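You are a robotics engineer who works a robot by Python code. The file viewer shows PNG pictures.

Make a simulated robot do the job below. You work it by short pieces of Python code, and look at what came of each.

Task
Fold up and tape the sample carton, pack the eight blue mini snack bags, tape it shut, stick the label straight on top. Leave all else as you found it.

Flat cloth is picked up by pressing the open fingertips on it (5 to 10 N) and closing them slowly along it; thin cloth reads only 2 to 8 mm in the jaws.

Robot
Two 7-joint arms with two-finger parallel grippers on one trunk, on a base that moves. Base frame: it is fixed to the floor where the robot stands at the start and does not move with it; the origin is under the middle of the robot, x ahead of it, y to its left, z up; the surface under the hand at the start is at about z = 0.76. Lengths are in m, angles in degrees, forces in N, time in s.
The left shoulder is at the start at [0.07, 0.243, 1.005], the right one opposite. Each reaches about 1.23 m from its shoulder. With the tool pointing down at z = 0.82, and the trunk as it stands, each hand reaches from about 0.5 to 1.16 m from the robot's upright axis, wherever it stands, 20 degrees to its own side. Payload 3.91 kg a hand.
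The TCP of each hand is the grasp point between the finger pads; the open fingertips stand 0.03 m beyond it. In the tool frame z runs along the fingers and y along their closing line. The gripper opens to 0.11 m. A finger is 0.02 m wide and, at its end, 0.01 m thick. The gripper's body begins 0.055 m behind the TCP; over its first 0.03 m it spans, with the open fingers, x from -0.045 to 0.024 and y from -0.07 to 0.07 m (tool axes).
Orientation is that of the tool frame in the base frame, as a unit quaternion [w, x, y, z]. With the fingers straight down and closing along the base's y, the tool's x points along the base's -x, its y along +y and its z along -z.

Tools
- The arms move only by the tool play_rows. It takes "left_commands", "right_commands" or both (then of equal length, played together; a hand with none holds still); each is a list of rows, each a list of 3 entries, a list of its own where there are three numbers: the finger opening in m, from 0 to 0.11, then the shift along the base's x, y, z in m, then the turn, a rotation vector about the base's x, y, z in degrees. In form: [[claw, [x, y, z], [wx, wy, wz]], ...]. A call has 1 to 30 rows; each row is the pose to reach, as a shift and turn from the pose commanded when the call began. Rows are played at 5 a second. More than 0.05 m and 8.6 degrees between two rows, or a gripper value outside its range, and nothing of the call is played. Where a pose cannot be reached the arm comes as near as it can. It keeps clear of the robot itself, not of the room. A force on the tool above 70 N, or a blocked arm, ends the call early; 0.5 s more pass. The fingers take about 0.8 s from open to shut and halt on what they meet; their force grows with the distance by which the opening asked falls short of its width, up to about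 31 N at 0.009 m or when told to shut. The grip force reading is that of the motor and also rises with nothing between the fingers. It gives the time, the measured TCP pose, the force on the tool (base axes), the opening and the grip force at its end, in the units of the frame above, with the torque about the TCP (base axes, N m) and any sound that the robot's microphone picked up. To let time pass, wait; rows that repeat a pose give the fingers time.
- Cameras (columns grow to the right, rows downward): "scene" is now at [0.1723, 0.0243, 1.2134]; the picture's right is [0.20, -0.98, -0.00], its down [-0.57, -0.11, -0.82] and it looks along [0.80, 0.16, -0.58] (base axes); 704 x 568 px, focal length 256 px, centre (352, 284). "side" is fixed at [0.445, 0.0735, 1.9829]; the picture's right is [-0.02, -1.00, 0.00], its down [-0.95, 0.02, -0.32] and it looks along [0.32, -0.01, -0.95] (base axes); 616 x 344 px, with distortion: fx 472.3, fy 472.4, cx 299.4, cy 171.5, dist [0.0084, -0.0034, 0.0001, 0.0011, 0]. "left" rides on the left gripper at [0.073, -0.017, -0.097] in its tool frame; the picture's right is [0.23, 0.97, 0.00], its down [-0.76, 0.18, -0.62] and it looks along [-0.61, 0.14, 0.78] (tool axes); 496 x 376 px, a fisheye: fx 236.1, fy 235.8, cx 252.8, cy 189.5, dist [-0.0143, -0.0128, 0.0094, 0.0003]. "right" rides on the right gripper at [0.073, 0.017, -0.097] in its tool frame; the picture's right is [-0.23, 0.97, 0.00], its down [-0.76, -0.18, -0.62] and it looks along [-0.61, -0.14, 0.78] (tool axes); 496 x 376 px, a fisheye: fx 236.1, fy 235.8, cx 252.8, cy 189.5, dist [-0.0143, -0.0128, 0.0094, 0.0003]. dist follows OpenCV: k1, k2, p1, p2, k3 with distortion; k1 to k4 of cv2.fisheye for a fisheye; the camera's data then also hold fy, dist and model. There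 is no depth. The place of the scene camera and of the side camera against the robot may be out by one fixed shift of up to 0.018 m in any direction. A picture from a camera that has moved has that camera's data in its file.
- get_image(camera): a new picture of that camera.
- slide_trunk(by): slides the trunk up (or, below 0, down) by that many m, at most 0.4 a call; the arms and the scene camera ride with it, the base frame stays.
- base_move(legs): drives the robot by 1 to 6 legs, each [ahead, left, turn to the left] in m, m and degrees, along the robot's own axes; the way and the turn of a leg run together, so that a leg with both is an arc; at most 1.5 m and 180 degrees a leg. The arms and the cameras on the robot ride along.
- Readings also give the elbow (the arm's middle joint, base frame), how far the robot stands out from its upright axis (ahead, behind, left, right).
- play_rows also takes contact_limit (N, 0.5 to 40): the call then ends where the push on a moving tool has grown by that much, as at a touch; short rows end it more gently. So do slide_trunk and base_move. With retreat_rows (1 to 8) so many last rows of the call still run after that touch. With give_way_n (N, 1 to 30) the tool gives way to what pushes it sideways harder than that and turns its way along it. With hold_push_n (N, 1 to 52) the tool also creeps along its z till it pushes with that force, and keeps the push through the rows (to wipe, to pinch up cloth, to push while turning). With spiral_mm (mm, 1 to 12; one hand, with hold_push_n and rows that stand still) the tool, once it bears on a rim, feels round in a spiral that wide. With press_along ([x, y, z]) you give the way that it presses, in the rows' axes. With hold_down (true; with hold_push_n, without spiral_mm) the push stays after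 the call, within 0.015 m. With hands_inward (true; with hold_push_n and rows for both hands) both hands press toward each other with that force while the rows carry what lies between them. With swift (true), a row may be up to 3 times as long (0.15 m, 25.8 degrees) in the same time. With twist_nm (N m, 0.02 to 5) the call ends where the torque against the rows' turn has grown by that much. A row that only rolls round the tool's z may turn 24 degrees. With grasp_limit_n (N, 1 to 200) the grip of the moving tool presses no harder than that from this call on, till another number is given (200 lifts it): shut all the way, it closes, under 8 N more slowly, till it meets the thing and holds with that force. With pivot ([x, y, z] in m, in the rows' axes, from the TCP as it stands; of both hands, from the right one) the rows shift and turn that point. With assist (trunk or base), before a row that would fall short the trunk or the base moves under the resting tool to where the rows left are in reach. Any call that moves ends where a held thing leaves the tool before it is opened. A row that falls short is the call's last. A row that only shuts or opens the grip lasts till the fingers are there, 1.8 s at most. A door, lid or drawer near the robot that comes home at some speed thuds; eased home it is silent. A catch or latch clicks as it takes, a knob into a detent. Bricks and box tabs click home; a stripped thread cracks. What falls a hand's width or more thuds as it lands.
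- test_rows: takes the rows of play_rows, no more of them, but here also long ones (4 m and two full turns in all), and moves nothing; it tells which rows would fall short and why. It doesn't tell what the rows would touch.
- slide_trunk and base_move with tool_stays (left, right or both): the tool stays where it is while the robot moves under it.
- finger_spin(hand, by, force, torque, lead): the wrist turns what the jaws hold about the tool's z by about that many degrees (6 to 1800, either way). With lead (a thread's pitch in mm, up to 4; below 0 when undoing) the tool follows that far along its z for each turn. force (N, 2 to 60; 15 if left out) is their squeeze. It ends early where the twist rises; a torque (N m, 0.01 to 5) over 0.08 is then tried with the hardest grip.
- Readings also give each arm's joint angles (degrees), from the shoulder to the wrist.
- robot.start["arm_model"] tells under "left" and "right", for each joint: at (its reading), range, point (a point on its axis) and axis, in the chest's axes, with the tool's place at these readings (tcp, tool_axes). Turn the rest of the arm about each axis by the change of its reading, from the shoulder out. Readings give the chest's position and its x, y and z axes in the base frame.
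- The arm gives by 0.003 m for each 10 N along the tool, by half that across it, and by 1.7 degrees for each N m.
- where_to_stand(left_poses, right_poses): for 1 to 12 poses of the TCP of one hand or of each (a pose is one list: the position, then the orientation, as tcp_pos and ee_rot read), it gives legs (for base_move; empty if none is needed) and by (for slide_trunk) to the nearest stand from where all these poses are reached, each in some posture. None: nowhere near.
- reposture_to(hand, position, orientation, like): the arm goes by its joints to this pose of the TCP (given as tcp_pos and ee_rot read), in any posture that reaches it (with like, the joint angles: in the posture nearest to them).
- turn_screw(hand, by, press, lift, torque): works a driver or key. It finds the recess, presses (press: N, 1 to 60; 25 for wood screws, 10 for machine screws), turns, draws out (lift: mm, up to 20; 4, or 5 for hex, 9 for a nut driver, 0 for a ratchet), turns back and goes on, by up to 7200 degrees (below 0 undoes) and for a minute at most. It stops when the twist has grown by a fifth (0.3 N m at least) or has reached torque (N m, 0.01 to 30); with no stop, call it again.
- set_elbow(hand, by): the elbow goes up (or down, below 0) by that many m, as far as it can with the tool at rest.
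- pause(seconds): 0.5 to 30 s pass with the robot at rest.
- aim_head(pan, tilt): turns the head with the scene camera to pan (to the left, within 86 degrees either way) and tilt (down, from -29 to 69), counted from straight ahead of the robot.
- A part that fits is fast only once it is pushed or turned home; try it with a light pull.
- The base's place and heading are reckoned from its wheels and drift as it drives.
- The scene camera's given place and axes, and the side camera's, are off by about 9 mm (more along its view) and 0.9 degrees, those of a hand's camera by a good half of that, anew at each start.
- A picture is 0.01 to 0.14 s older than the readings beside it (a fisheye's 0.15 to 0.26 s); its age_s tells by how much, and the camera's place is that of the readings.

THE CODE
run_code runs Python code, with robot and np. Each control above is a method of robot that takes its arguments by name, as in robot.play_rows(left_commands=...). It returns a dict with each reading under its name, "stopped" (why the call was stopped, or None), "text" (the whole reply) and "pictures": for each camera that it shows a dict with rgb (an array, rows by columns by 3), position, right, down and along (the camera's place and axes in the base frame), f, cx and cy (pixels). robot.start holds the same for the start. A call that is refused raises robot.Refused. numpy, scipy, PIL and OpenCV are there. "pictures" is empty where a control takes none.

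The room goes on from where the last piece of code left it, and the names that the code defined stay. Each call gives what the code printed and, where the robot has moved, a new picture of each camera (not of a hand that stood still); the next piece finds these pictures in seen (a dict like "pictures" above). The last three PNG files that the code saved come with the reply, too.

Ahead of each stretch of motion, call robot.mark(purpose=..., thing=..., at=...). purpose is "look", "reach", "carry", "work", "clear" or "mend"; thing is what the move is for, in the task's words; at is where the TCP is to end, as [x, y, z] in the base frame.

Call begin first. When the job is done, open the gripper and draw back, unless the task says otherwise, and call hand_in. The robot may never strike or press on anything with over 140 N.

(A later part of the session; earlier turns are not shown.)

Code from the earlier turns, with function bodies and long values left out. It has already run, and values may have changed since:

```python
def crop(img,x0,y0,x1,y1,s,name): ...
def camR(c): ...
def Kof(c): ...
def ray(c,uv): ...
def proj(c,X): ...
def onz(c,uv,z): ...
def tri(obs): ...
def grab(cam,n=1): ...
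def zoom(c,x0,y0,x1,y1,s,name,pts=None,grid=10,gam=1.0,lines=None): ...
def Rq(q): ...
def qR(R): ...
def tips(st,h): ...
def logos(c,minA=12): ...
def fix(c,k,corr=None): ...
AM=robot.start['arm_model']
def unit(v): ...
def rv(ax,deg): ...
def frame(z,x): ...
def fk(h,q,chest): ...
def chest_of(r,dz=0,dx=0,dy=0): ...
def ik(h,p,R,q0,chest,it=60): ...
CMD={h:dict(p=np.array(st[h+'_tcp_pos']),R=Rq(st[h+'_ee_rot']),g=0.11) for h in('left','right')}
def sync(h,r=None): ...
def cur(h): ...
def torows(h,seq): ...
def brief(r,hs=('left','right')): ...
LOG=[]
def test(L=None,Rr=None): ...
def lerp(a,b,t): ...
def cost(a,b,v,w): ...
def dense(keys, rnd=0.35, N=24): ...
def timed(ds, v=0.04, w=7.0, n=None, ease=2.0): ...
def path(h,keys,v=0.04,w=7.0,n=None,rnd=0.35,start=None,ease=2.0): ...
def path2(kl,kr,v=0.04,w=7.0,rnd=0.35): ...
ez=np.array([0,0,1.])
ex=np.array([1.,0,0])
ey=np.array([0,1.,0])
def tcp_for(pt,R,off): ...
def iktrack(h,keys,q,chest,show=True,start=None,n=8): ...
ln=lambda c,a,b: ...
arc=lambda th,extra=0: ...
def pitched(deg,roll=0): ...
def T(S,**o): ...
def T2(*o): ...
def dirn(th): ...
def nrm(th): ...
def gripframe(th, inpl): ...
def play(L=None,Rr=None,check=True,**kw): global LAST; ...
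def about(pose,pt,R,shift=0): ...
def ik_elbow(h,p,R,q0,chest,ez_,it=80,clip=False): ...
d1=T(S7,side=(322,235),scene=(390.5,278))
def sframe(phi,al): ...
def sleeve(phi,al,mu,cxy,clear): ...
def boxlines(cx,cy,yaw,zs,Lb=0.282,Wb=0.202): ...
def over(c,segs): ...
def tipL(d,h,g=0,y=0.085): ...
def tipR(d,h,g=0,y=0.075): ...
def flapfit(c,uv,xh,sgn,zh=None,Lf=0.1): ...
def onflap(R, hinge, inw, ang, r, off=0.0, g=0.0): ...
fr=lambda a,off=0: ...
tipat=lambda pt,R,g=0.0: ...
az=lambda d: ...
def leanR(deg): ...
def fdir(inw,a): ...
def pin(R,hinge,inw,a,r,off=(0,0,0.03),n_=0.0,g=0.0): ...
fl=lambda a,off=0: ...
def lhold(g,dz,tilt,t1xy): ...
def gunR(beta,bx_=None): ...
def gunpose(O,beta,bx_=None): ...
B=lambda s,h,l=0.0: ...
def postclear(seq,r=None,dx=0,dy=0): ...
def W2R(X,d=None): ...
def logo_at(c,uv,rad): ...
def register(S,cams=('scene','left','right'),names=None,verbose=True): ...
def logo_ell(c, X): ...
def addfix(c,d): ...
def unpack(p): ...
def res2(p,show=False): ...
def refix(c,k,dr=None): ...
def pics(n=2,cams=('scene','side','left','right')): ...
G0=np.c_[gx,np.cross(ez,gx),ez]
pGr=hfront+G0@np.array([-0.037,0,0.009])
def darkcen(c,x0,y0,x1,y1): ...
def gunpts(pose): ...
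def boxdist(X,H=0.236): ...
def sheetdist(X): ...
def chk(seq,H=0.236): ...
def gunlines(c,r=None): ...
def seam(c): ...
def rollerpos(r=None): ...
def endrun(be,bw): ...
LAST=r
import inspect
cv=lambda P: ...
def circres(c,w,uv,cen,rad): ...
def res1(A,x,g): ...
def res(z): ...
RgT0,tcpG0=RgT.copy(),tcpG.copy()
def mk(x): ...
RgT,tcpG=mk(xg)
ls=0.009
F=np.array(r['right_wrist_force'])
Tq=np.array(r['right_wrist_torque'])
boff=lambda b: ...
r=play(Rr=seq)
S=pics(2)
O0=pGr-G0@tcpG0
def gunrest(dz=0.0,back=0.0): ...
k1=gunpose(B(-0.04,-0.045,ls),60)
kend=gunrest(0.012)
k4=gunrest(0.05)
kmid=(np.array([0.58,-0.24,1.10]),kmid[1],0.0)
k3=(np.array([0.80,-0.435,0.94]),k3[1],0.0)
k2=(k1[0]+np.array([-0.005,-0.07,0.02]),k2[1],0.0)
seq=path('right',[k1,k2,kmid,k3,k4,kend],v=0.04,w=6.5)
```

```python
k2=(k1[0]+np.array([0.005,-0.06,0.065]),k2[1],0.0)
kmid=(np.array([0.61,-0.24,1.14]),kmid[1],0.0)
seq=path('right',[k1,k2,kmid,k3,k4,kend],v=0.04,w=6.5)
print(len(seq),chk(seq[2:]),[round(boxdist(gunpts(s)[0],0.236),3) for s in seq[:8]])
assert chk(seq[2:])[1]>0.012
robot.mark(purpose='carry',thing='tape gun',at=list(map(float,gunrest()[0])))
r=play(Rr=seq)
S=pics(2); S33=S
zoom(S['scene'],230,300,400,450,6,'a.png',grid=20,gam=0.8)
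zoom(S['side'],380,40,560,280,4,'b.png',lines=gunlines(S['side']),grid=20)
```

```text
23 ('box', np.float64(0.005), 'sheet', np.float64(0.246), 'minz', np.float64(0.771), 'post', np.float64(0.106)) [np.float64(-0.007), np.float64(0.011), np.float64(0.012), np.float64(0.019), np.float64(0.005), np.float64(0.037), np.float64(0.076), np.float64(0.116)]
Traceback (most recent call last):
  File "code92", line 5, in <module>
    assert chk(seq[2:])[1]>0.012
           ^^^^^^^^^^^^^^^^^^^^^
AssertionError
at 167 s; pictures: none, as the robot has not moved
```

```python
k1=gunpose(B(-0.043,-0.035,ls),60)
k2=(k1[0]+np.array([0.008,-0.05,0.075]),k2[1],0.0)
kmid=(np.array([0.61,-0.24,1.16]),kmid[1],0.0)
seq=path('right',[k1,k2,kmid,k3,k4,kend],v=0.04,w=6.5)
print(len(seq),chk(seq[2:]),[round(boxdist(gunpts(s)[0],0.236),3) for s in seq[:8]])
assert chk(seq[2:])[1]>0.012
robot.mark(purpose='carry',thing='tape gun',at=list(map(float,gunrest()[0])))
r=play(Rr=seq)
S=pics(2); S33=S
zoom(S['scene'],230,300,400,450,6,'a.png',grid=20,gam=0.8)
zoom(S['side'],380,40,560,280,4,'b.png',lines=gunlines(S['side']),grid=20)
```

```text
24 ('box', np.float64(0.018), 'sheet', np.float64(0.246), 'minz', np.float64(0.771), 'post', np.float64(0.107)) [np.float64(-0.008), np.float64(0.01), np.float64(0.018), np.float64(0.029), np.float64(0.023), np.float64(0.027), np.float64(0.066), np.float64(0.103)]
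t 172.7 stopped: None
  right p [0.8439, -0.4387, 0.8082] err mm [ 1.4  5.6 -0.8] [-0.3 -0.   0.1] F [-0.6, 0.4, -4.7] T [-0.14, 0.34, -0.01] gap 0.0219 gf 31.2 
     q [48.3, 54.0, -76.1, 83.4, -128.1, 40.7, 32.3] elb [0.3368, -0.6588, 1.1864]
  >> right joints allow a turn about the tool's z of: [190.0, -250.0] | stops so far: 1
at 173 s; pictures: scene, right, side, a.png, b.png
```

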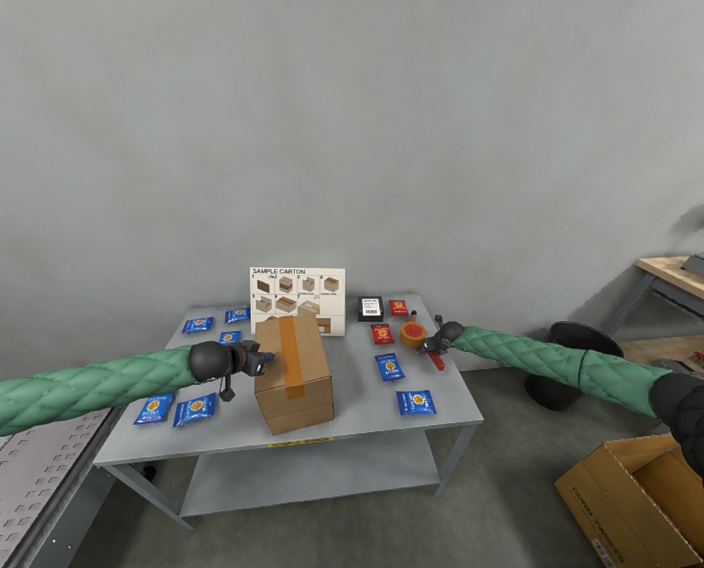

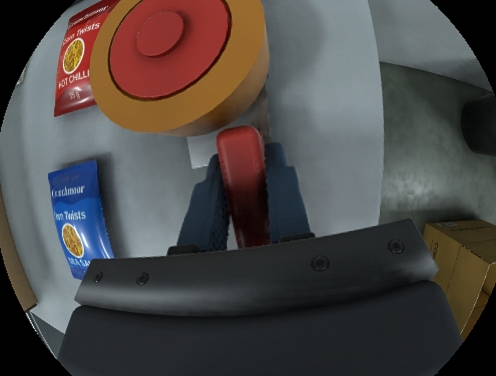

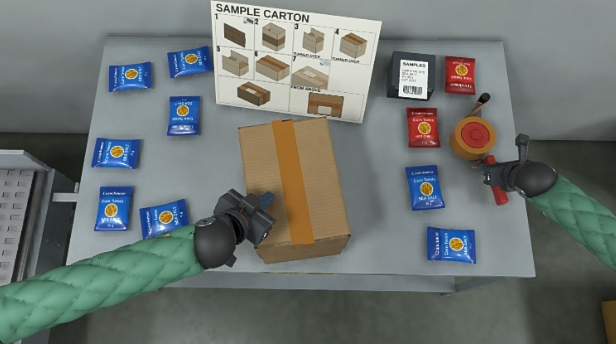

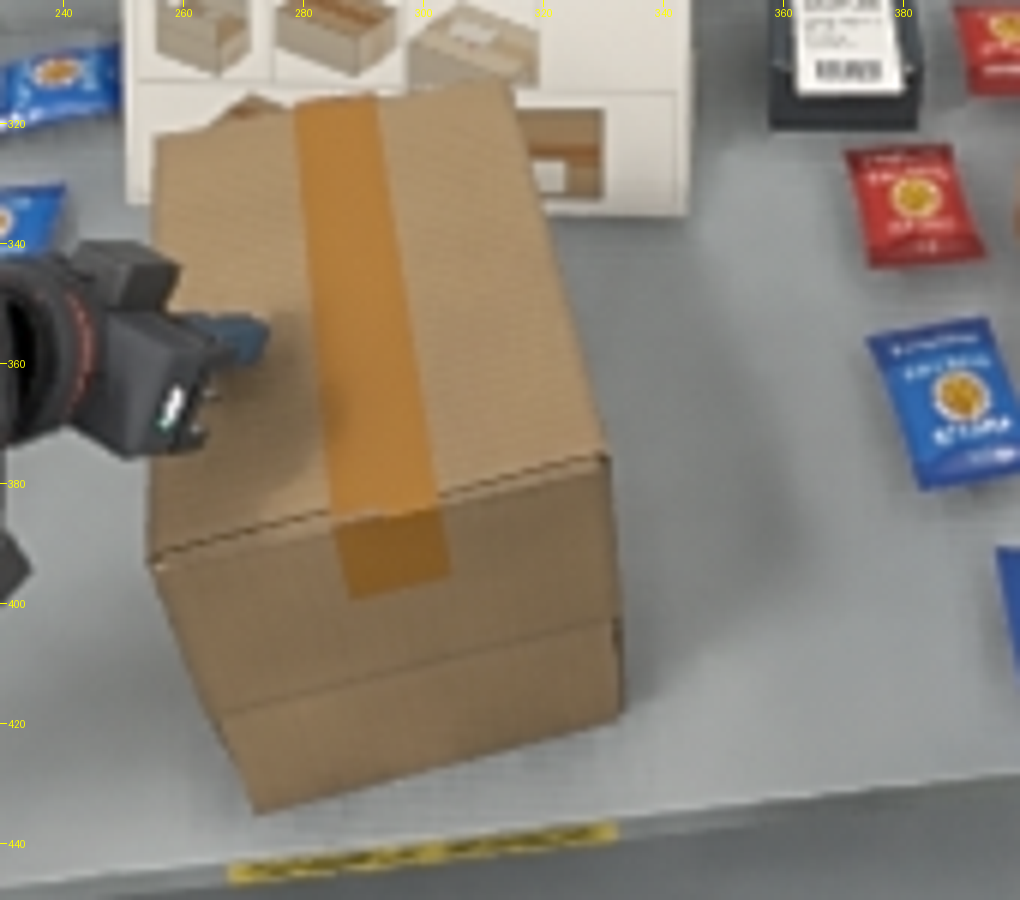

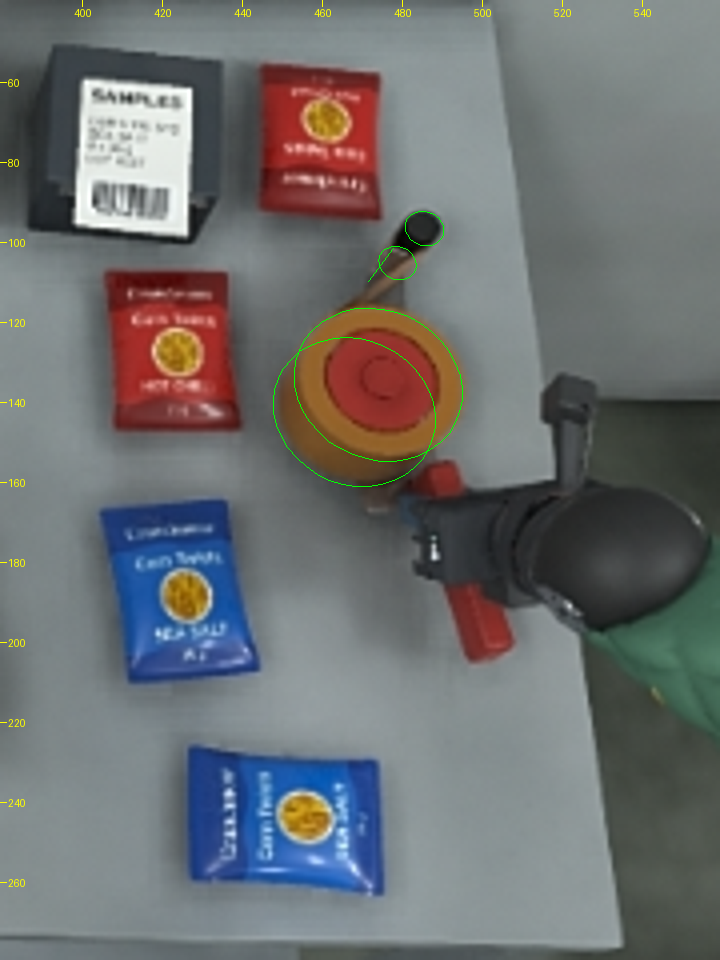

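```python
robot.mark(purpose='carry',thing='tape gun',at=list(map(float,gunrest()[0])))
r=play(Rr=[gunrest(d) for d in(0.008,0.004,0.001,-0.002)],contact_limit=3.0)
print(r['text'])
S=pics(2); S34=S
zoom(S['side'],220,105,370,275,6,'a.png',grid=10,gam=0.8)
zoom(S['scene'],240,300,350,445,7,'b.png',grid=10,gam=0.8)
print([ (a) for a in AM['left']['range']],[ (a) for a in AM['right']['range']])
```

```text
t 174.2 stopped: stopped in row 4 (right hand): the force on the tool changed by as much as was asked; the commanded pose now lies on the row's line, as far along as the tool got
  right p [0.844, -0.4422, 0.7972] err mm [1.5 2.1 2.2] [-0.1  0.   0.1] F [0.6, -0.7, -2.2] T [-0.19, 0.29, -0.01] gap 0.0219 gf 30.9 
     q [47.7, 53.4, -76.0, 82.4, -128.5, 39.9, 32.3] elb [0.3377, -0.6532, 1.1821]
  >> right joints allow a turn about the tool's z of: [190.0, -250.0] | stops so far: 1 | stopped in row 4 (right hand): the force on the tool changed by as much as was asked; the commanded pose now lies on the row's line, as far along as the tool got
t: 174.2
left_tcp_pos: [0.7076, 0.1445, 1.0223]
left_ee_rot: [0.371, 0.296, 0.872, -0.122]
left_wrist_force: [-0.4, 0.6, 11.4]
left_still pressing with: 12
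left_wrist_torque: [-0.08, -0.11, 0.01]
left_finger_gap: 0.0
left_gripper_force: 21.4
left_joint angles: [66.9, 55.6, -93.5, 121.3, 31.8, -41.8, 49.9]
left_elbow: [0.38, 0.6671, 1.2763]
right_tcp_pos: [0.844, -0.4422, 0.7972]
right_ee_rot: [-0.026, 0.966, 0.068, 0.25]
right_wrist_force: [0.6, -0.7, -2.2]
right_wrist_torque: [-0.19, 0.29, -0.01]
right_finger_gap: 0.0219
right_gripper_force: 30.9
right_joint angles: [47.7, 53.4, -76.0, 82.4, -128.5, 39.9, 32.3]
right_elbow: [0.3377, -0.6532, 1.1821]
right joints allow a turn about the tool's z of: [190.0, -250.0]
trunk travel left (down, up): [-0.857, 0.083]
robot x, y, heading: [0.001, -0.0028, 0.2]
stands out: [0.876, 0.27, 0.747, 0.744]
chest position: [0.014, -0.0023, 1.4104]
chest axes: [[1.0, -0.0008, -0.0079], [0.0008, 1.0, 0.0011], [0.0079, -0.0011, 1.0]]
head pan, tilt: [-8.1, 34.6]
stops so far: 1
stopped in row 4 (right hand): the force on the tool changed by as much as was asked; the commanded pose now lies on the row's line, as far along as the tool got
[[-66.0, 170.0], [-23.0, 147.0], [-147.0, 147.0], [2.0, 144.0], [-164.0, 164.0], [-115.0, 115.0], [-172.0, 172.0]] [[-66.0, 170.0], [-23.0, 147.0], [-147.0, 147.0], [2.0, 144.0], [-164.0, 164.0], [-115.0, 115.0], [-172.0, 172.0]]
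at 174 s; pictures: scene, right, side, a.png, b.png
```

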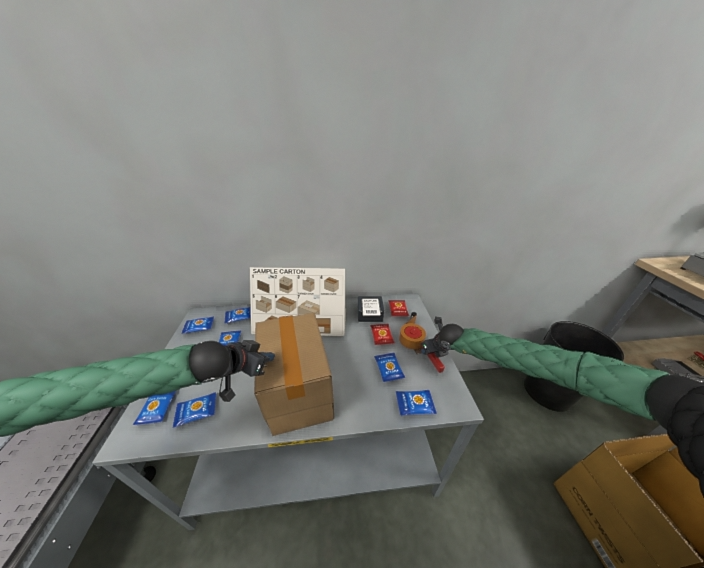

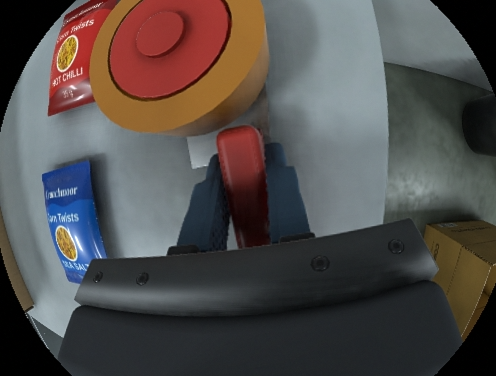

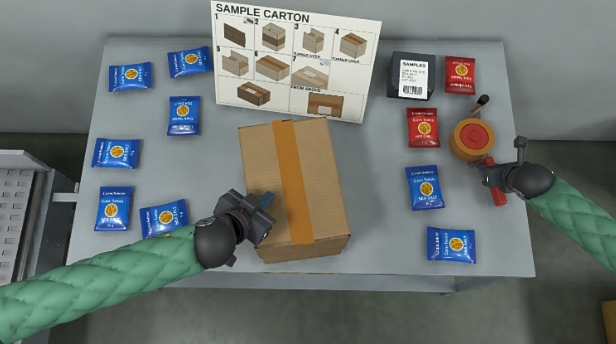

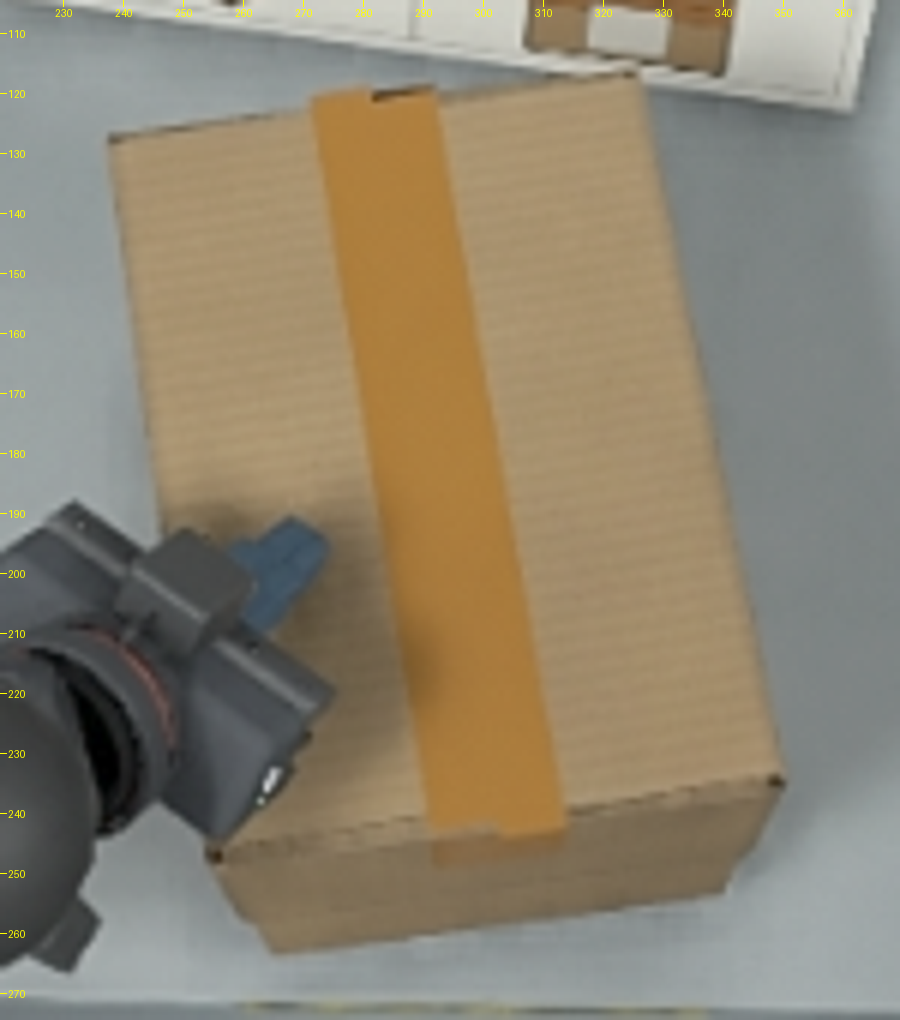

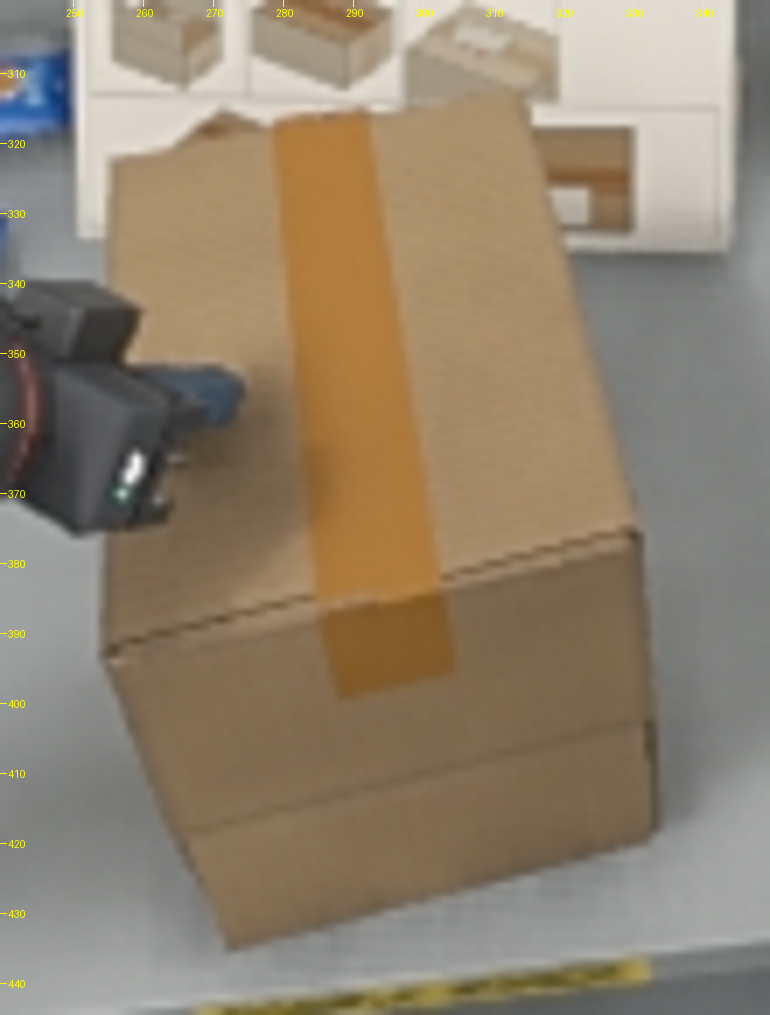

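```python
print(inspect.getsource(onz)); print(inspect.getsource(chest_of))
cs=[onz(S['side'],uv,0.992) for uv in[(253.5,247.5),(237.5,127),(325.5,116),(350,235)]]
print(np.round(cs,4)); cs=np.array(cs)
cB=cs.mean(0); d1=cs[1]-cs[0]; d2=cs[2]-cs[3]; print(cB,az(d1),az(d2),az(cs[0]-cs[3]),az(cs[1]-cs[2]),np.linalg.norm(d1),np.linalg.norm(d2),np.linalg.norm(cs[0]-cs[3]),np.linalg.norm(cs[1]-cs[2]))
yaw=(az(d1)+az(d2))/2; fx=rv(ez,yaw)@ex; fy=rv(ez,yaw)@ey
chest=chest_of(LAST)
def fl(h,c,th,out=0.0,g=0.09,yw=None,th0=0):
    yw=yaw if yw is None else yw; Rz=rv(ez,yw); s=1 if h=='left' else -1
    R=Rz@rv(ey,-(th+th0))@frame(-s*ey,-ez)
    return (np.array(c)+s*(Rz@ey)*(0.102+0.03+out),R,g)
c0=np.array([cB[0],cB[1],0.886])
for h in('left','right'):
    ks=[fl(h,c0,0)]+[fl(h,c0+ez*0.1,t) for t in(0,45,90,135,180)]+[fl(h,c0-ez*0.02,180)]
    iktrack(h,ks,LAST[h+'_joint angles'],chest)
```

```text
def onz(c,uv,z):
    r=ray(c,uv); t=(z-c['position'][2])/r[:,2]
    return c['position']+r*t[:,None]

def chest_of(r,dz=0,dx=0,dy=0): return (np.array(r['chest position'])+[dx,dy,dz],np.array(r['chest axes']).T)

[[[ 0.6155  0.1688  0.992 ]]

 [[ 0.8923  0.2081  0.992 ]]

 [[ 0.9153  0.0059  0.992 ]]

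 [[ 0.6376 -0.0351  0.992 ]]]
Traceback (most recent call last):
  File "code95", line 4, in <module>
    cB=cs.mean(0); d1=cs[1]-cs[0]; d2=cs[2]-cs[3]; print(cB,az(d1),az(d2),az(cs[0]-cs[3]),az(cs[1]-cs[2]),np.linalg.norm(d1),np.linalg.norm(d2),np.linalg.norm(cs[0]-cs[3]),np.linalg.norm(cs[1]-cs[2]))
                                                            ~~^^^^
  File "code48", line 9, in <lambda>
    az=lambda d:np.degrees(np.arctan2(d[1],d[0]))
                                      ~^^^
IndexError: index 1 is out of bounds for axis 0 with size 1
at 174 s; pictures: none, as the robot has not moved
```

```python
cs=cs.reshape(-1,3)
cB=cs.mean(0); d1=cs[1]-cs[0]; d2=cs[2]-cs[3]; print(cB,az(d1),az(d2),az(cs[0]-cs[3]),az(cs[1]-cs[2]),np.linalg.norm(d1),np.linalg.norm(d2),np.linalg.norm(cs[0]-cs[3]),np.linalg.norm(cs[1]-cs[2]))
yaw=(az(d1)+az(d2))/2; fx=rv(ez,yaw)@ex; fy=rv(ez,yaw)@ey
chest=chest_of(LAST)
def fl(h,c,th,out=0.0,g=0.09,yw=None,th0=0):
    yw=yaw if yw is None else yw; Rz=rv(ez,yw); s=1 if h=='left' else -1
    R=Rz@rv(ey,-(th+th0))@frame(-s*ey,-ez)
    return (np.array(c)+s*(Rz@ey)*(0.102+0.03+out),R,g)
c0=np.array([cB[0],cB[1],0.886])
for h in('left','right'):
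    ks=[fl(h,c0,0)]+[fl(h,c0+ez*0.1,t) for t in(0,45,90,135,180)]+[fl(h,c0-ez*0.02,180)]
    iktrack(h,ks,LAST[h+'_joint angles'],chest)
```

```text
[0.7651 0.0869 0.992 ] 8.09411844419891 8.397599563507697 96.1843506014704 96.48910054921178 0.2795694804365752 0.28070627911405616 0.2050760608829521 0.2035551902902069
left [0.746 0.218 0.886] q [  62.   48. -109.   79.   22.   56.   37.] worst 0.0 0.0 elbow [0.41 0.62 1.22] wrist [0.72 0.41 0.89]
left [0.746 0.218 0.986] q [  64.   54. -102.   90.   15.   49.   46.] worst 0.0 0.0 elbow [0.38 0.66 1.26] wrist [0.72 0.41 0.99]
left [0.746 0.218 0.986] q [ 54.  55. -87.  90.   4.  48.   9.] worst 0.0 0.0 elbow [0.35 0.66 1.22] wrist [0.72 0.41 0.99]
left [0.746 0.218 0.986] q [ 46.  54. -74.  90.  -6.  48. -28.] worst 0.0 0.0 elbow [0.33 0.66 1.18] wrist [0.72 0.41 0.99]
left [0.746 0.218 0.986] q [ 38.  52. -63.  90. -16.  49. -66.] worst 0.0 0.0 elbow [0.31 0.65 1.14] wrist [0.72 0.41 0.99]
left [0.746 0.218 0.986] q [  31.   49.  -51.   90.  -26.   52. -104.] worst 0.0 0.0 elbow [0.29 0.63 1.1 ] wrist [0.72 0.41 0.99]
left [0.746 0.218 0.866] q [  26.   42.  -50.   77.  -28.   58. -112.] worst 0.0 0.0 elbow [0.29 0.58 1.05] wrist [0.72 0.41 0.87]
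right [ 0.784 -0.044  0.886] q [ 38.  27. -57.  68. -37.  67.  75.] worst 0.0 0.0 elbow [ 0.39 -0.47  1.03] wrist [ 0.81 -0.23  0.89]
right [ 0.784 -0.044  0.986] q [ 41.  32. -58.  79. -36.  61.  83.] worst 0.0 0.0 elbow [ 0.4  -0.51  1.06] wrist [ 0.81 -0.23  0.99]
right [ 0.784 -0.044  0.986] q [ 37.  29. -50.  79. -44.  64.  42.] worst 0.0 0.0 elbow [ 0.38 -0.49  1.04] wrist [ 0.81 -0.23  0.99]
right [ 0.784 -0.044  0.986] q [ 33.  27. -43.  79. -50.  68.   0.] worst 0.0 0.0 elbow [ 0.37 -0.47  1.01] wrist [ 0.81 -0.23  0.99]
right [ 0.784 -0.044  0.986] q [ 31.  24. -37.  79. -55.  71. -42.] worst 0.0 0.0 elbow [ 0.36 -0.44  0.99] wrist [ 0.81 -0.23  0.99]
right [ 0.784 -0.044  0.986] q [ 29.  22. -33.  79. -59.  73. -86.] worst 0.0 0.0 elbow [ 0.35 -0.43  0.98] wrist [ 0.81 -0.23  0.99]
right [ 0.784 -0.044  0.866] q [ 29.  19. -36.  65. -57.  76. -99.] worst 0.0 0.0 elbow [ 0.35 -0.4   0.97] wrist [ 0.81 -0.23  0.87]
at 174 s; pictures: none, as the robot has not moved
```

```python
def boxcloud(x,y,z,n=4): return np.array([[a,b,c] for a in np.linspace(*x,n) for b in np.linspace(*y,n) for c in np.linspace(*z,n)])
sph=np.array([[np.cos(a)*np.cos(b),np.sin(a)*np.cos(b),np.sin(b)] for a in np.linspace(0,2*np.pi,16,endpoint=False) for b in np.linspace(-np.pi/2,np.pi/2,9)])
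def handparts(h,g):
    s=-1 if h=='left' else 1; d={}
    d['tip']=np.vstack([boxcloud((-.01,.01),(k*g/2,k*(g/2+.01)),(.01,.03),3) for k in(-1,1)])
    d['fing']=np.vstack([boxcloud((-.011,.011),(k*g/2,k*(g/2+.016)),(-.055,.01),4) for k in(-1,1)])
    d['body']=np.vstack([boxcloud((-.02,.024),(-.07,.07),(-.09,-.055),5),boxcloud((-.045,0),(-.02,.02),(-.09,-.057),3),boxcloud((-.03,.03),(-.055,.055),(-.12,-.09),4)])
    d['cam']=boxcloud((.06,.101),(s*.019-.02,s*.019+.02),(-.128,-.088),3)
    d['ball']=sph*0.055+[0,0,-.19]
    return d
def handw(h,pose): 
    p,R,g=pose; return {k:p+v@R.T for k,v in handparts(h,g).items()}
def obb(P,c,R,half):
    q=np.abs((P-c)@R)-half; return (np.linalg.norm(np.maximum(q,0),axis=1)+np.minimum(q.max(1),0)).min()
bagc={'b1':[(140.5,209),(185.5,199),(189,228),(143,239)],'b2':[(100,186),(134,186),(129.5,231),(94,230.5)],'b3':[(96,138),(143,140.5),(138,168.5),(91.5,167)],'b4':[(170,96),(200,96),(198,135.5),(166,135.5)],
 'b5':[(109,66),(151,61.5),(150.5,89),(108,92.5)],'b6':[(167.5,52.5),(208,45.5),(211,71),(170,78)],'b7':[(427,226),(474.5,229.5),(475,263),(427,259.5)],'b8':[(404.5,166.5),(436,164.5),(444,207),(411.5,210)]}
BG={}
for k,uv in bagc.items():
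    P_=onz(S['side'],np.array(uv,float),0.771); c_=P_.mean(0); e1=(P_[1]-P_[0]+P_[2]-P_[3])/2; e2=(P_[3]-P_[0]+P_[2]-P_[1])/2
    L_,W_=(e1,e2) if np.linalg.norm(e1)>np.linalg.norm(e2) else (e2,e1)
    a_=(az(L_)+90)%180-90; BG[k]=dict(c=c_,az=a_); print(k,c_.round(4),round(a_,1),round(np.linalg.norm(L_),4),round(np.linalg.norm(W_),4))
OBS={k:(v['c'],rv(ez,v['az']),np.array([.06,.043,.014])) for k,v in BG.items()}
OBS['r1']=(np.array([0.972,-0.28,.771]),np.eye(3),np.array([.06,.043,.014])); OBS['r2']=(np.array([1.151,-0.406,.771]),np.eye(3),np.array([.06,.043,.014]))
OBS['table']=(np.array([0.93,0.0,0.658]),np.eye(3),np.array([.36,.66,.1]))
OBS['roll']=(O0+G0@np.array([-0.1057,0.0602,0]),G0,np.array([.055,.055,.03])); OBS['handle']=(O0+G0@np.array([-0.23,0.032,0]),G0,np.array([.07,.011,.017]))
OBS['box']=(np.array([cB[0],cB[1],0.876]),rv(ez,yaw),np.array([.142,.102,.118]))
def clear(h,seq,skip=(),top=4):
    out={}
    for i,s in enumerate(seq):
        W=handw(h,s)
        for k,o in OBS.items():
            if k in skip: continue
            for pn,P_ in W.items():
                d=obb(P_,*o)
                if d<out.get(k,(9,))[0]: out[k]=(round(d,3),pn,i)
        d=min(sheetdist(P_) for P_ in W.values())
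        if d<out.get('sheet',(9,))[0]: out['sheet']=(round(d,3),'',i)
    return [(k,float(v[0]),v[1],v[2]) for k,v in sorted(out.items(),key=lambda x:x[1][0])[:top]]
print(CMD['left'],CMD['right'])
sync('left'); CMD['left']['p']=CMD['left']['p']-0.003*ez; CMD['left']['g']=0.0
CMD['right']['R']=G0@RgT; CMD['right']['p']=gunrest(-0.001)[0]
c0=np.array([cB[0],cB[1],0.891])
pl,Rl,_=cur('left'); pr,Rr_,_=cur('right')
Lend=fl('left',c0+ez*0.012,0,out=0.022); Rend=fl('right',c0+ez*0.012,0,out=0.022)
kl=[(pl+[0,0.003,0.025],Rl,0.0),(np.array([0.73,0.26,1.03]),lerp(cur('left'),Lend,0.6)[1],0.05),(Lend[0]+[0,0.015,0.03],Lend[1],0.09),Lend]
kr=[(pr-Rr_[:,2]*0.06,Rr_,0.05),(np.array([0.80,-0.36,0.94]),lerp(cur('right'),Rend,0.25)[1],0.06),(Rend[0]+[0,-0.045,0.035],lerp(cur('right'),Rend,0.95)[1],0.09),Rend]
sr=path('right',kr,v=0.04,w=7,start=(pr,Rr_,0.05)); sl=path('left',kl,n=len(sr))
print(len(sr),clear('left',sl[3:]),clear('right',sr[3:]),postclear(sr))
print(robot.test_rows(left_commands=torows('left',sl),right_commands=torows('right',sr))['text'])
```

```text
b1 [0.7342 0.4242 0.771 ] -77.8 0.1201 0.0804
b2 [0.7657 0.5587 0.771 ] -0.5 0.1215 0.0919
b3 [0.9203 0.5674 0.771 ] 86.1 0.1293 0.0837
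b4 [1.0308 0.3916 0.771 ] -0.7 0.1226 0.0876
b5 [1.157  0.5552 0.771 ] -85.1 0.1221 0.0892
b6 [1.2047 0.385  0.771 ] -80.0 0.1205 0.0871
b7 [ 0.6507 -0.3161  0.771 ] 84.6 0.1214 0.0866
b8 [ 0.8063 -0.2638  0.771 ] 3.5 0.1204 0.0861
{'p': array([0.7082, 0.1483, 1.0249]), 'R': array([[-0.5478,  0.6059,  0.5769],
       [ 0.4176,  0.7955, -0.439 ],
       [-0.725 ,  0.0004, -0.6888]]), 'g': np.float64(0.0)} {'p': array([ 0.844 , -0.4422,  0.7972]), 'R': array([[ 0.8659,  0.1442,  0.479 ],
       [ 0.1183, -0.9894,  0.0842],
       [ 0.4861, -0.0162, -0.8738]]), 'g': 0.0}
24 [('b1', 0.017, 'cam', 20), ('box', 0.019, 'tip', 3), ('table', 0.044, 'cam', 20), ('b2', 0.094, 'ball', 20)] [('box', 0.022, 'tip', 20), ('b8', 0.03, 'cam', 19), ('handle', 0.039, 'tip', 0), ('table', 0.044, 'cam', 20)] 0.124
every row is in reach
at 174 s; pictures: scene, side
```

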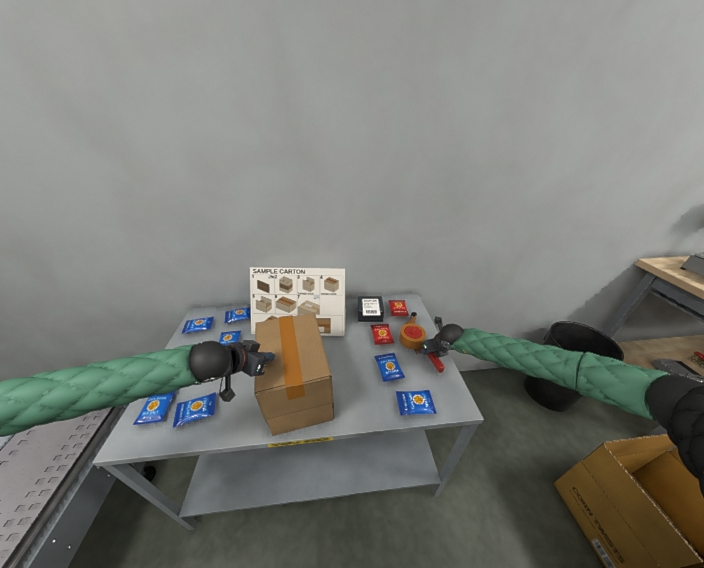

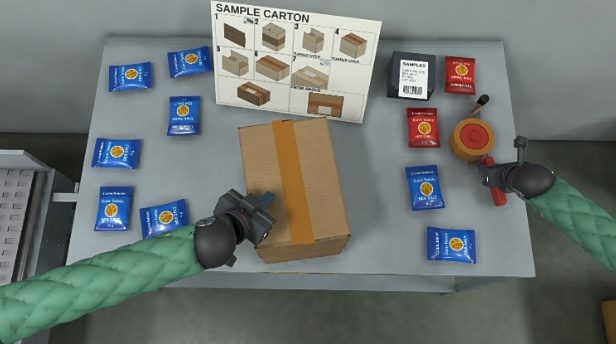

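```python
robot.mark(purpose='clear',thing='tape gun',at=list(map(float,kr[0][0])))
r=play(Rr=[(pr,Rr_,0.05)],check=False)
robot.mark(purpose='reach',thing='sample carton',at=list(map(float,Rend[0])))
r=play(L=sl,Rr=sr)
S=pics(2); S35=S
zoom(S['side'],150,105,470,290,3.4,'a.png',grid=20,gam=0.8)
```

```text
t 175.4 stopped: None
  right p [0.8439, -0.4421, 0.7979] err mm [1.4 2.2 1.9] [-0.1  0.   0.1] F [-1.1, -0.2, 0.5] T [-0.02, 0.0, 0.03] gap 0.0498 gf 0.0 
     q [47.7, 53.4, -76.0, 82.3, -128.2, 39.8, 32.0] elb [0.3377, -0.6532, 1.1821]
  >> right joints allow a turn about the tool's z of: [190.0, -250.0] | stops so far: 1
t 180.7 stopped: None
  left p [0.7432, 0.2404, 0.8992] err mm [ 0.2  1.1 -3.8] [ 0.1  0.5 -0.2] F [0.6, 0.3, 0.0] T [0.0, -0.01, 0.0] gap 0.0902 gf 0.1 
     q [72.7, 48.1, -123.6, 82.5, 32.2, 58.5, 30.8] elb [0.4316, 0.6234, 1.2778]
  right p [0.7885, -0.0611, 0.9045] err mm [1.3 4.4 1.5] [-0.2 -0.3  0.1] F [-0.3, 0.8, 0.4] T [0.01, 0.02, 0.05] gap 0.0896 gf 0.0 
     q [38.1, 30.3, -57.3, 71.7, -35.8, 65.9, 75.6] elb [0.3848, -0.4891, 1.0436]
  >> left joints allow a turn about the tool's z of: [260.0, -150.0] | right joints allow a turn about the tool's z of: [140.0, -260.0] | stops so far: 1
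at 181 s; pictures: scene, right, left, side, a.png
```

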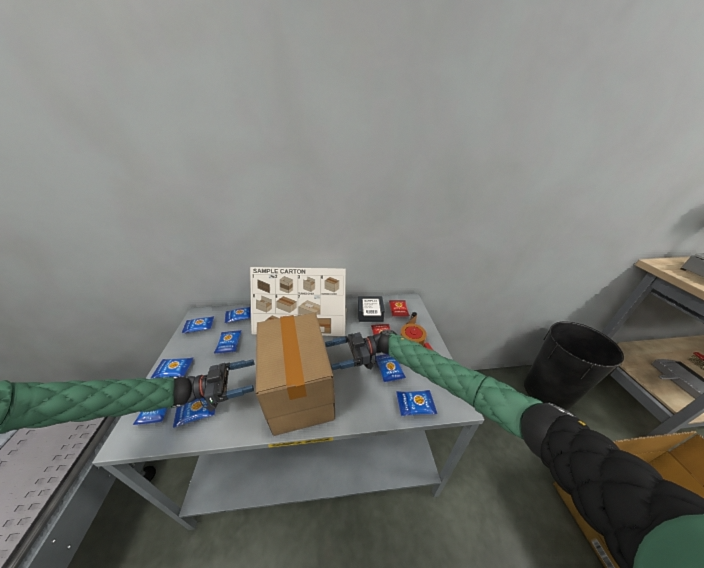

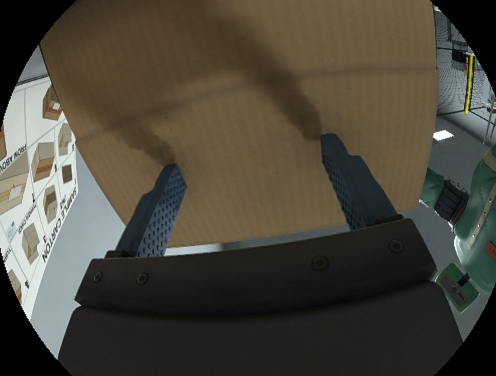

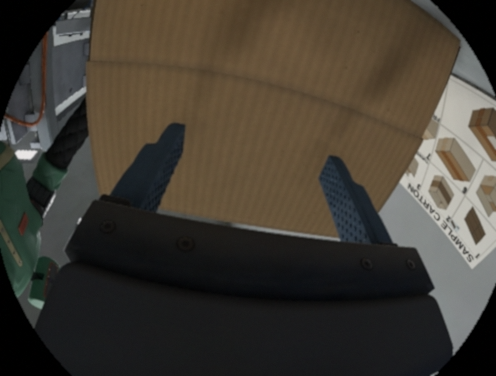

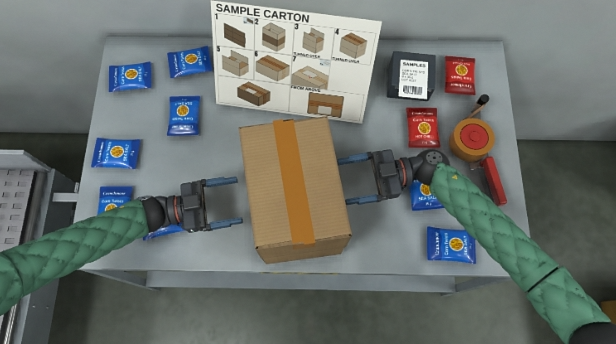

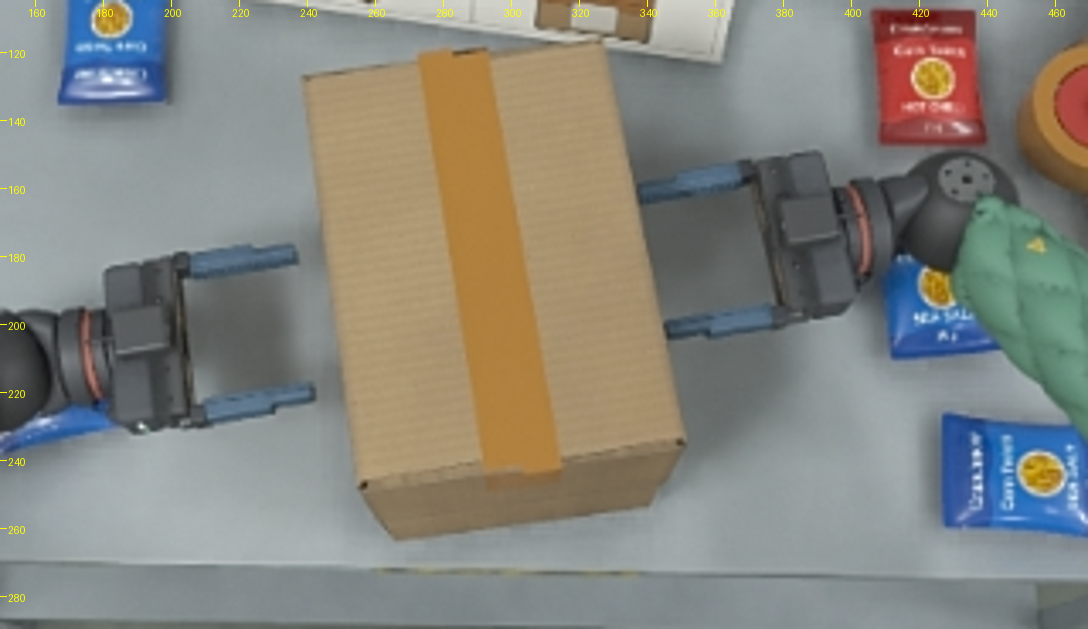

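```python
for h in('left','right'):
    CMD[h]['p']=np.array(LAST[h+'_tcp_pos'])
cs=onz(S['side'],np.array([(255,247.5),(238.5,126.5),(326.5,116),(350.5,235)]),0.992); print(cs.mean(0),az(cs[1]-cs[0]),az(cs[2]-cs[3]))
cB=cs.mean(0); c0=np.array([cB[0],cB[1],0.891])
segs=boxlines(cB[0],cB[1],yaw,[0.758,0.861,0.992],0.282,0.204)
zoom(S['left'],0,0,496,300,2,'a.png',lines=over(S['left'],segs),grid=0); zoom(S['right'],0,0,496,300,2,'b.png',lines=over(S['right'],segs),grid=0)
sl,sr=path2([fl('left',c0,0,out=0.003)],[fl('right',c0,0,out=0.003)],v=0.012)
robot.mark(purpose='reach',thing='sample carton',at=list(map(float,sr[-1][0])))
r=play(L=sl,Rr=sr)
r=robot.play_rows(left_commands=[[0.09,[0,0,0],[0,0,0]]]*4,right_commands=[[0.09,[0,0,0],[0,0,0]]]*4,hold_push_n=11,hands_inward=True); LAST=r; print(r['text'])
```

```text
[0.7654 0.0847 0.992 ] 8.23681865145457 8.146788826320423
t 182.6 stopped: None
  left p [0.7465, 0.2197, 0.8911] err mm [0.5 1.4 0.1] [ 0.1  0.5 -0.2] F [0.2, -0.4, -0.2] T [0.01, -0.01, -0.01] gap 0.0902 gf 0.1 
     q [71.4, 46.5, -122.5, 82.0, 32.7, 57.2, 30.1] elb [0.4424, 0.6126, 1.2693]
  right p [0.7844, -0.0498, 0.8899] err mm [-0.4 -0.9 -1.1] [-0.2  0.  -0. ] F [0.2, -0.4, -0.1] T [-0.02, 0.0, -0.02] gap 0.0896 gf 0.1 
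     q [37.7, 29.2, -57.8, 70.6, -36.1, 65.6, 75.0] elb [0.3879, -0.479, 1.0389]
  >> left joints allow a turn about the tool's z of: [260.0, -150.0] | right joints allow a turn about the tool's z of: [140.0, -260.0] | stops so far: 1
t: 183.6
left_tcp_pos: [0.7465, 0.2151, 0.891]
left_ee_rot: [0.532, 0.461, 0.536, -0.465]
left_wrist_force: [-2.8, 9.9, 4.8]
left_mean force: [-1.79, 8.37, 2.36]
left_wrist_torque: [-0.15, 0.04, -0.02]
left_finger_gap: 0.0902
left_gripper_force: 0.2
left_joint angles: [71.2, 46.3, -122.2, 81.7, 32.7, 57.2, 30.2]
left_elbow: [0.4435, 0.6125, 1.2669]
right_tcp_pos: [0.785, -0.0473, 0.8924]
right_ee_rot: [-0.462, 0.535, -0.464, -0.534]
right_wrist_force: [1.7, -10.3, 2.4]
right_mean force: [1.07, -8.14, 1.23]
right_wrist_torque: [0.09, 0.03, 0.03]
right_finger_gap: 0.0896
right_gripper_force: 0.0
right_joint angles: [37.7, 29.1, -57.8, 70.6, -36.0, 65.4, 75.0]
right_elbow: [0.3849, -0.4813, 1.0359]
left joints allow a turn about the tool's z of: [260.0, -150.0]
right joints allow a turn about the tool's z of: [140.0, -260.0]
trunk travel left (down, up): [-0.857, 0.083]
robot x, y, heading: [0.001, -0.0028, 0.2]
stands out: [0.871, 0.27, 0.709, 0.576]
chest position: [0.0151, 0.0023, 1.4106]
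chest axes: [[1.0, -0.0008, -0.009], [0.0008, 1.0, -0.0012], [0.009, 0.0011, 1.0]]
head pan, tilt: [-8.1, 34.6]
stops so far: 1
at 184 s; pictures: scene, right, left, side, a.png, b.png
```

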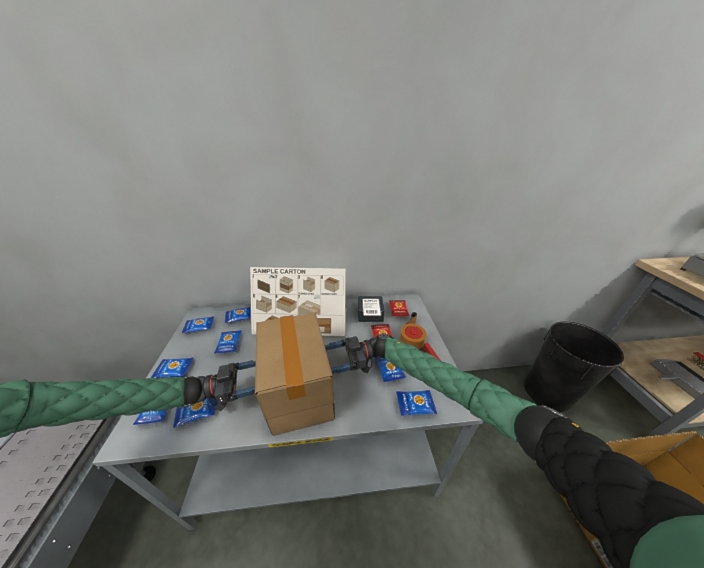

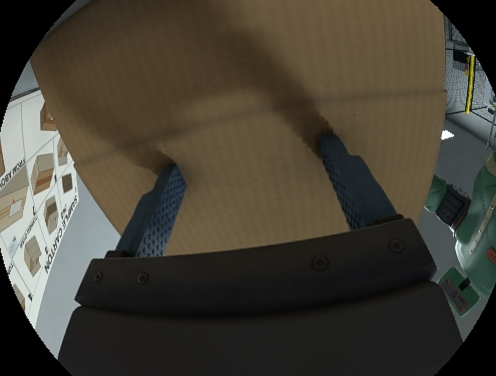

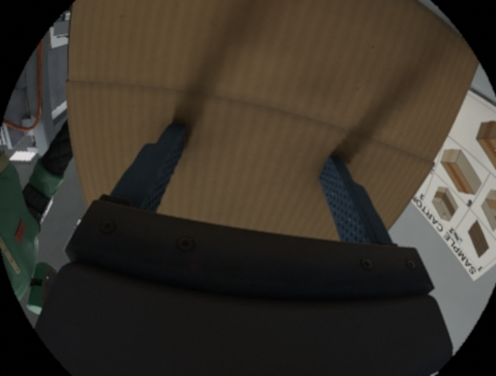

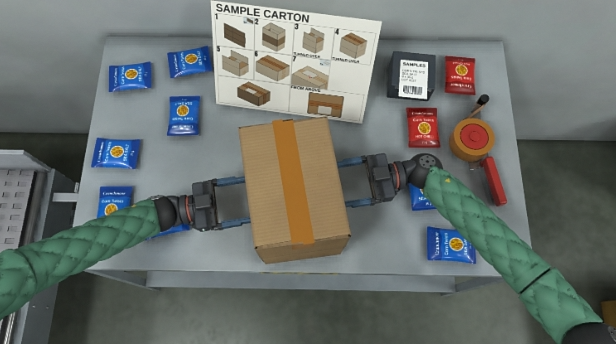

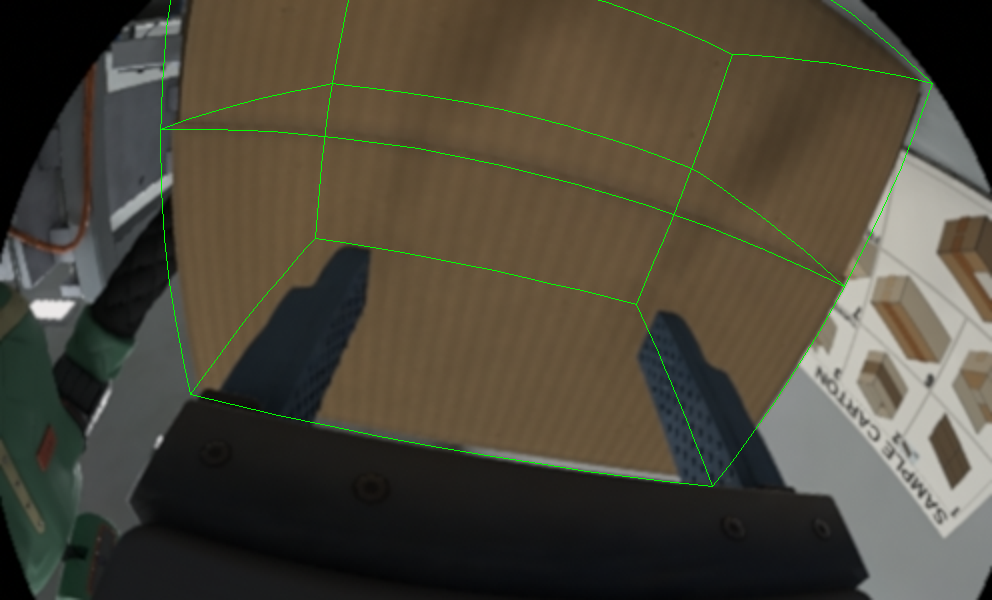

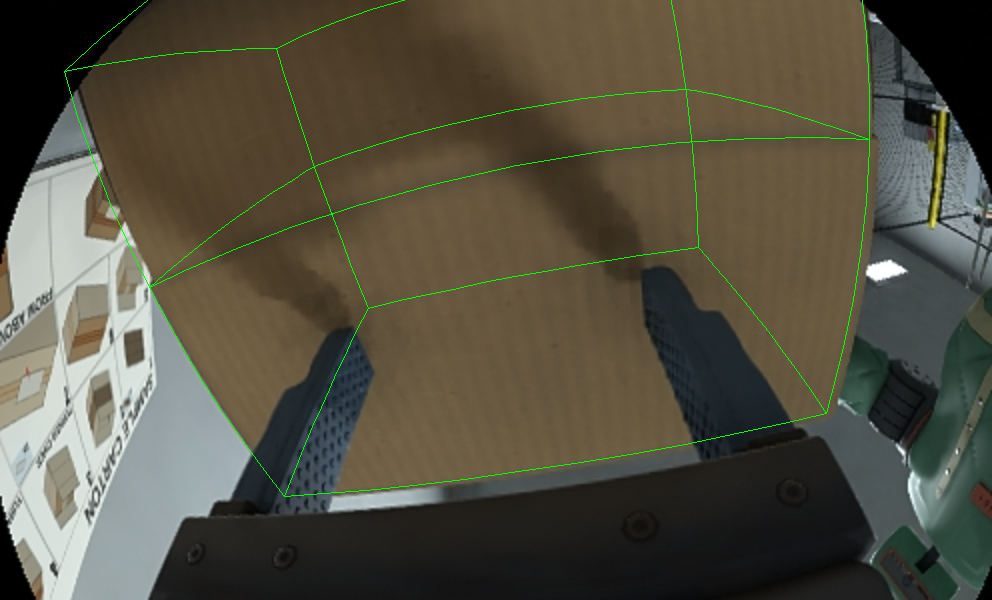

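```python
pL=np.array(LAST['left_tcp_pos']);pR=np.array(LAST['right_tcp_pos']); piv=(pL-pR)/2; cmid=(pL+pR)/2; print(cmid,az(pL-pR))
def both(rows,f=12,**kw):
    global LAST
    pL=np.array(LAST['left_tcp_pos']);pR=np.array(LAST['right_tcp_pos'])
    rows=[[0.09,[float(x) for x in d],[float(x) for x in w]] for d,w in rows]
    r=robot.play_rows(left_commands=rows,right_commands=rows,hold_push_n=f,hands_inward=True,pivot=[float(x) for x in (pL-pR)/2],**kw); LAST=r; LOG.append(r['text'])
    print('t',r['t'],r['stopped'])
    for h in('left','right'): print(h,r[h+'_tcp_pos'],r[h+'_ee_rot'],'F',r[h+'_wrist_force'],'T',r[h+'_wrist_torque'],r[h+'_joint angles'])
    print([l for l in r['text'].split('\n') if 'heard' in l or 'reach' in l or 'short' in l])
    return r
robot.mark(purpose='carry',thing='sample carton',at=list(map(float,pR+[0.02,0,-0.03])))
r=both([(ez*z,np.zeros(3)) for z in(0.005,0.014,0.026,0.035)])
```

```text
[0.7658 0.0839 0.8917] 98.34702662805037
t 184.9 None
left [0.7461, 0.2158, 0.9241] [0.531, 0.462, 0.537, -0.465] F [-0.7, 11.6, -0.9] T [-0.02, -0.01, -0.05] [73.7, 48.5, -121.9, 85.7, 31.8, 54.9, 31.8]
right [0.7835, -0.0483, 0.9265] [-0.461, 0.536, -0.465, -0.533] F [1.1, -11.8, -0.9] T [0.02, 0.0, 0.05] [38.7, 30.9, -57.8, 74.8, -36.0, 63.5, 78.0]
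[]
at 185 s; pictures: scene, right, left, side
```

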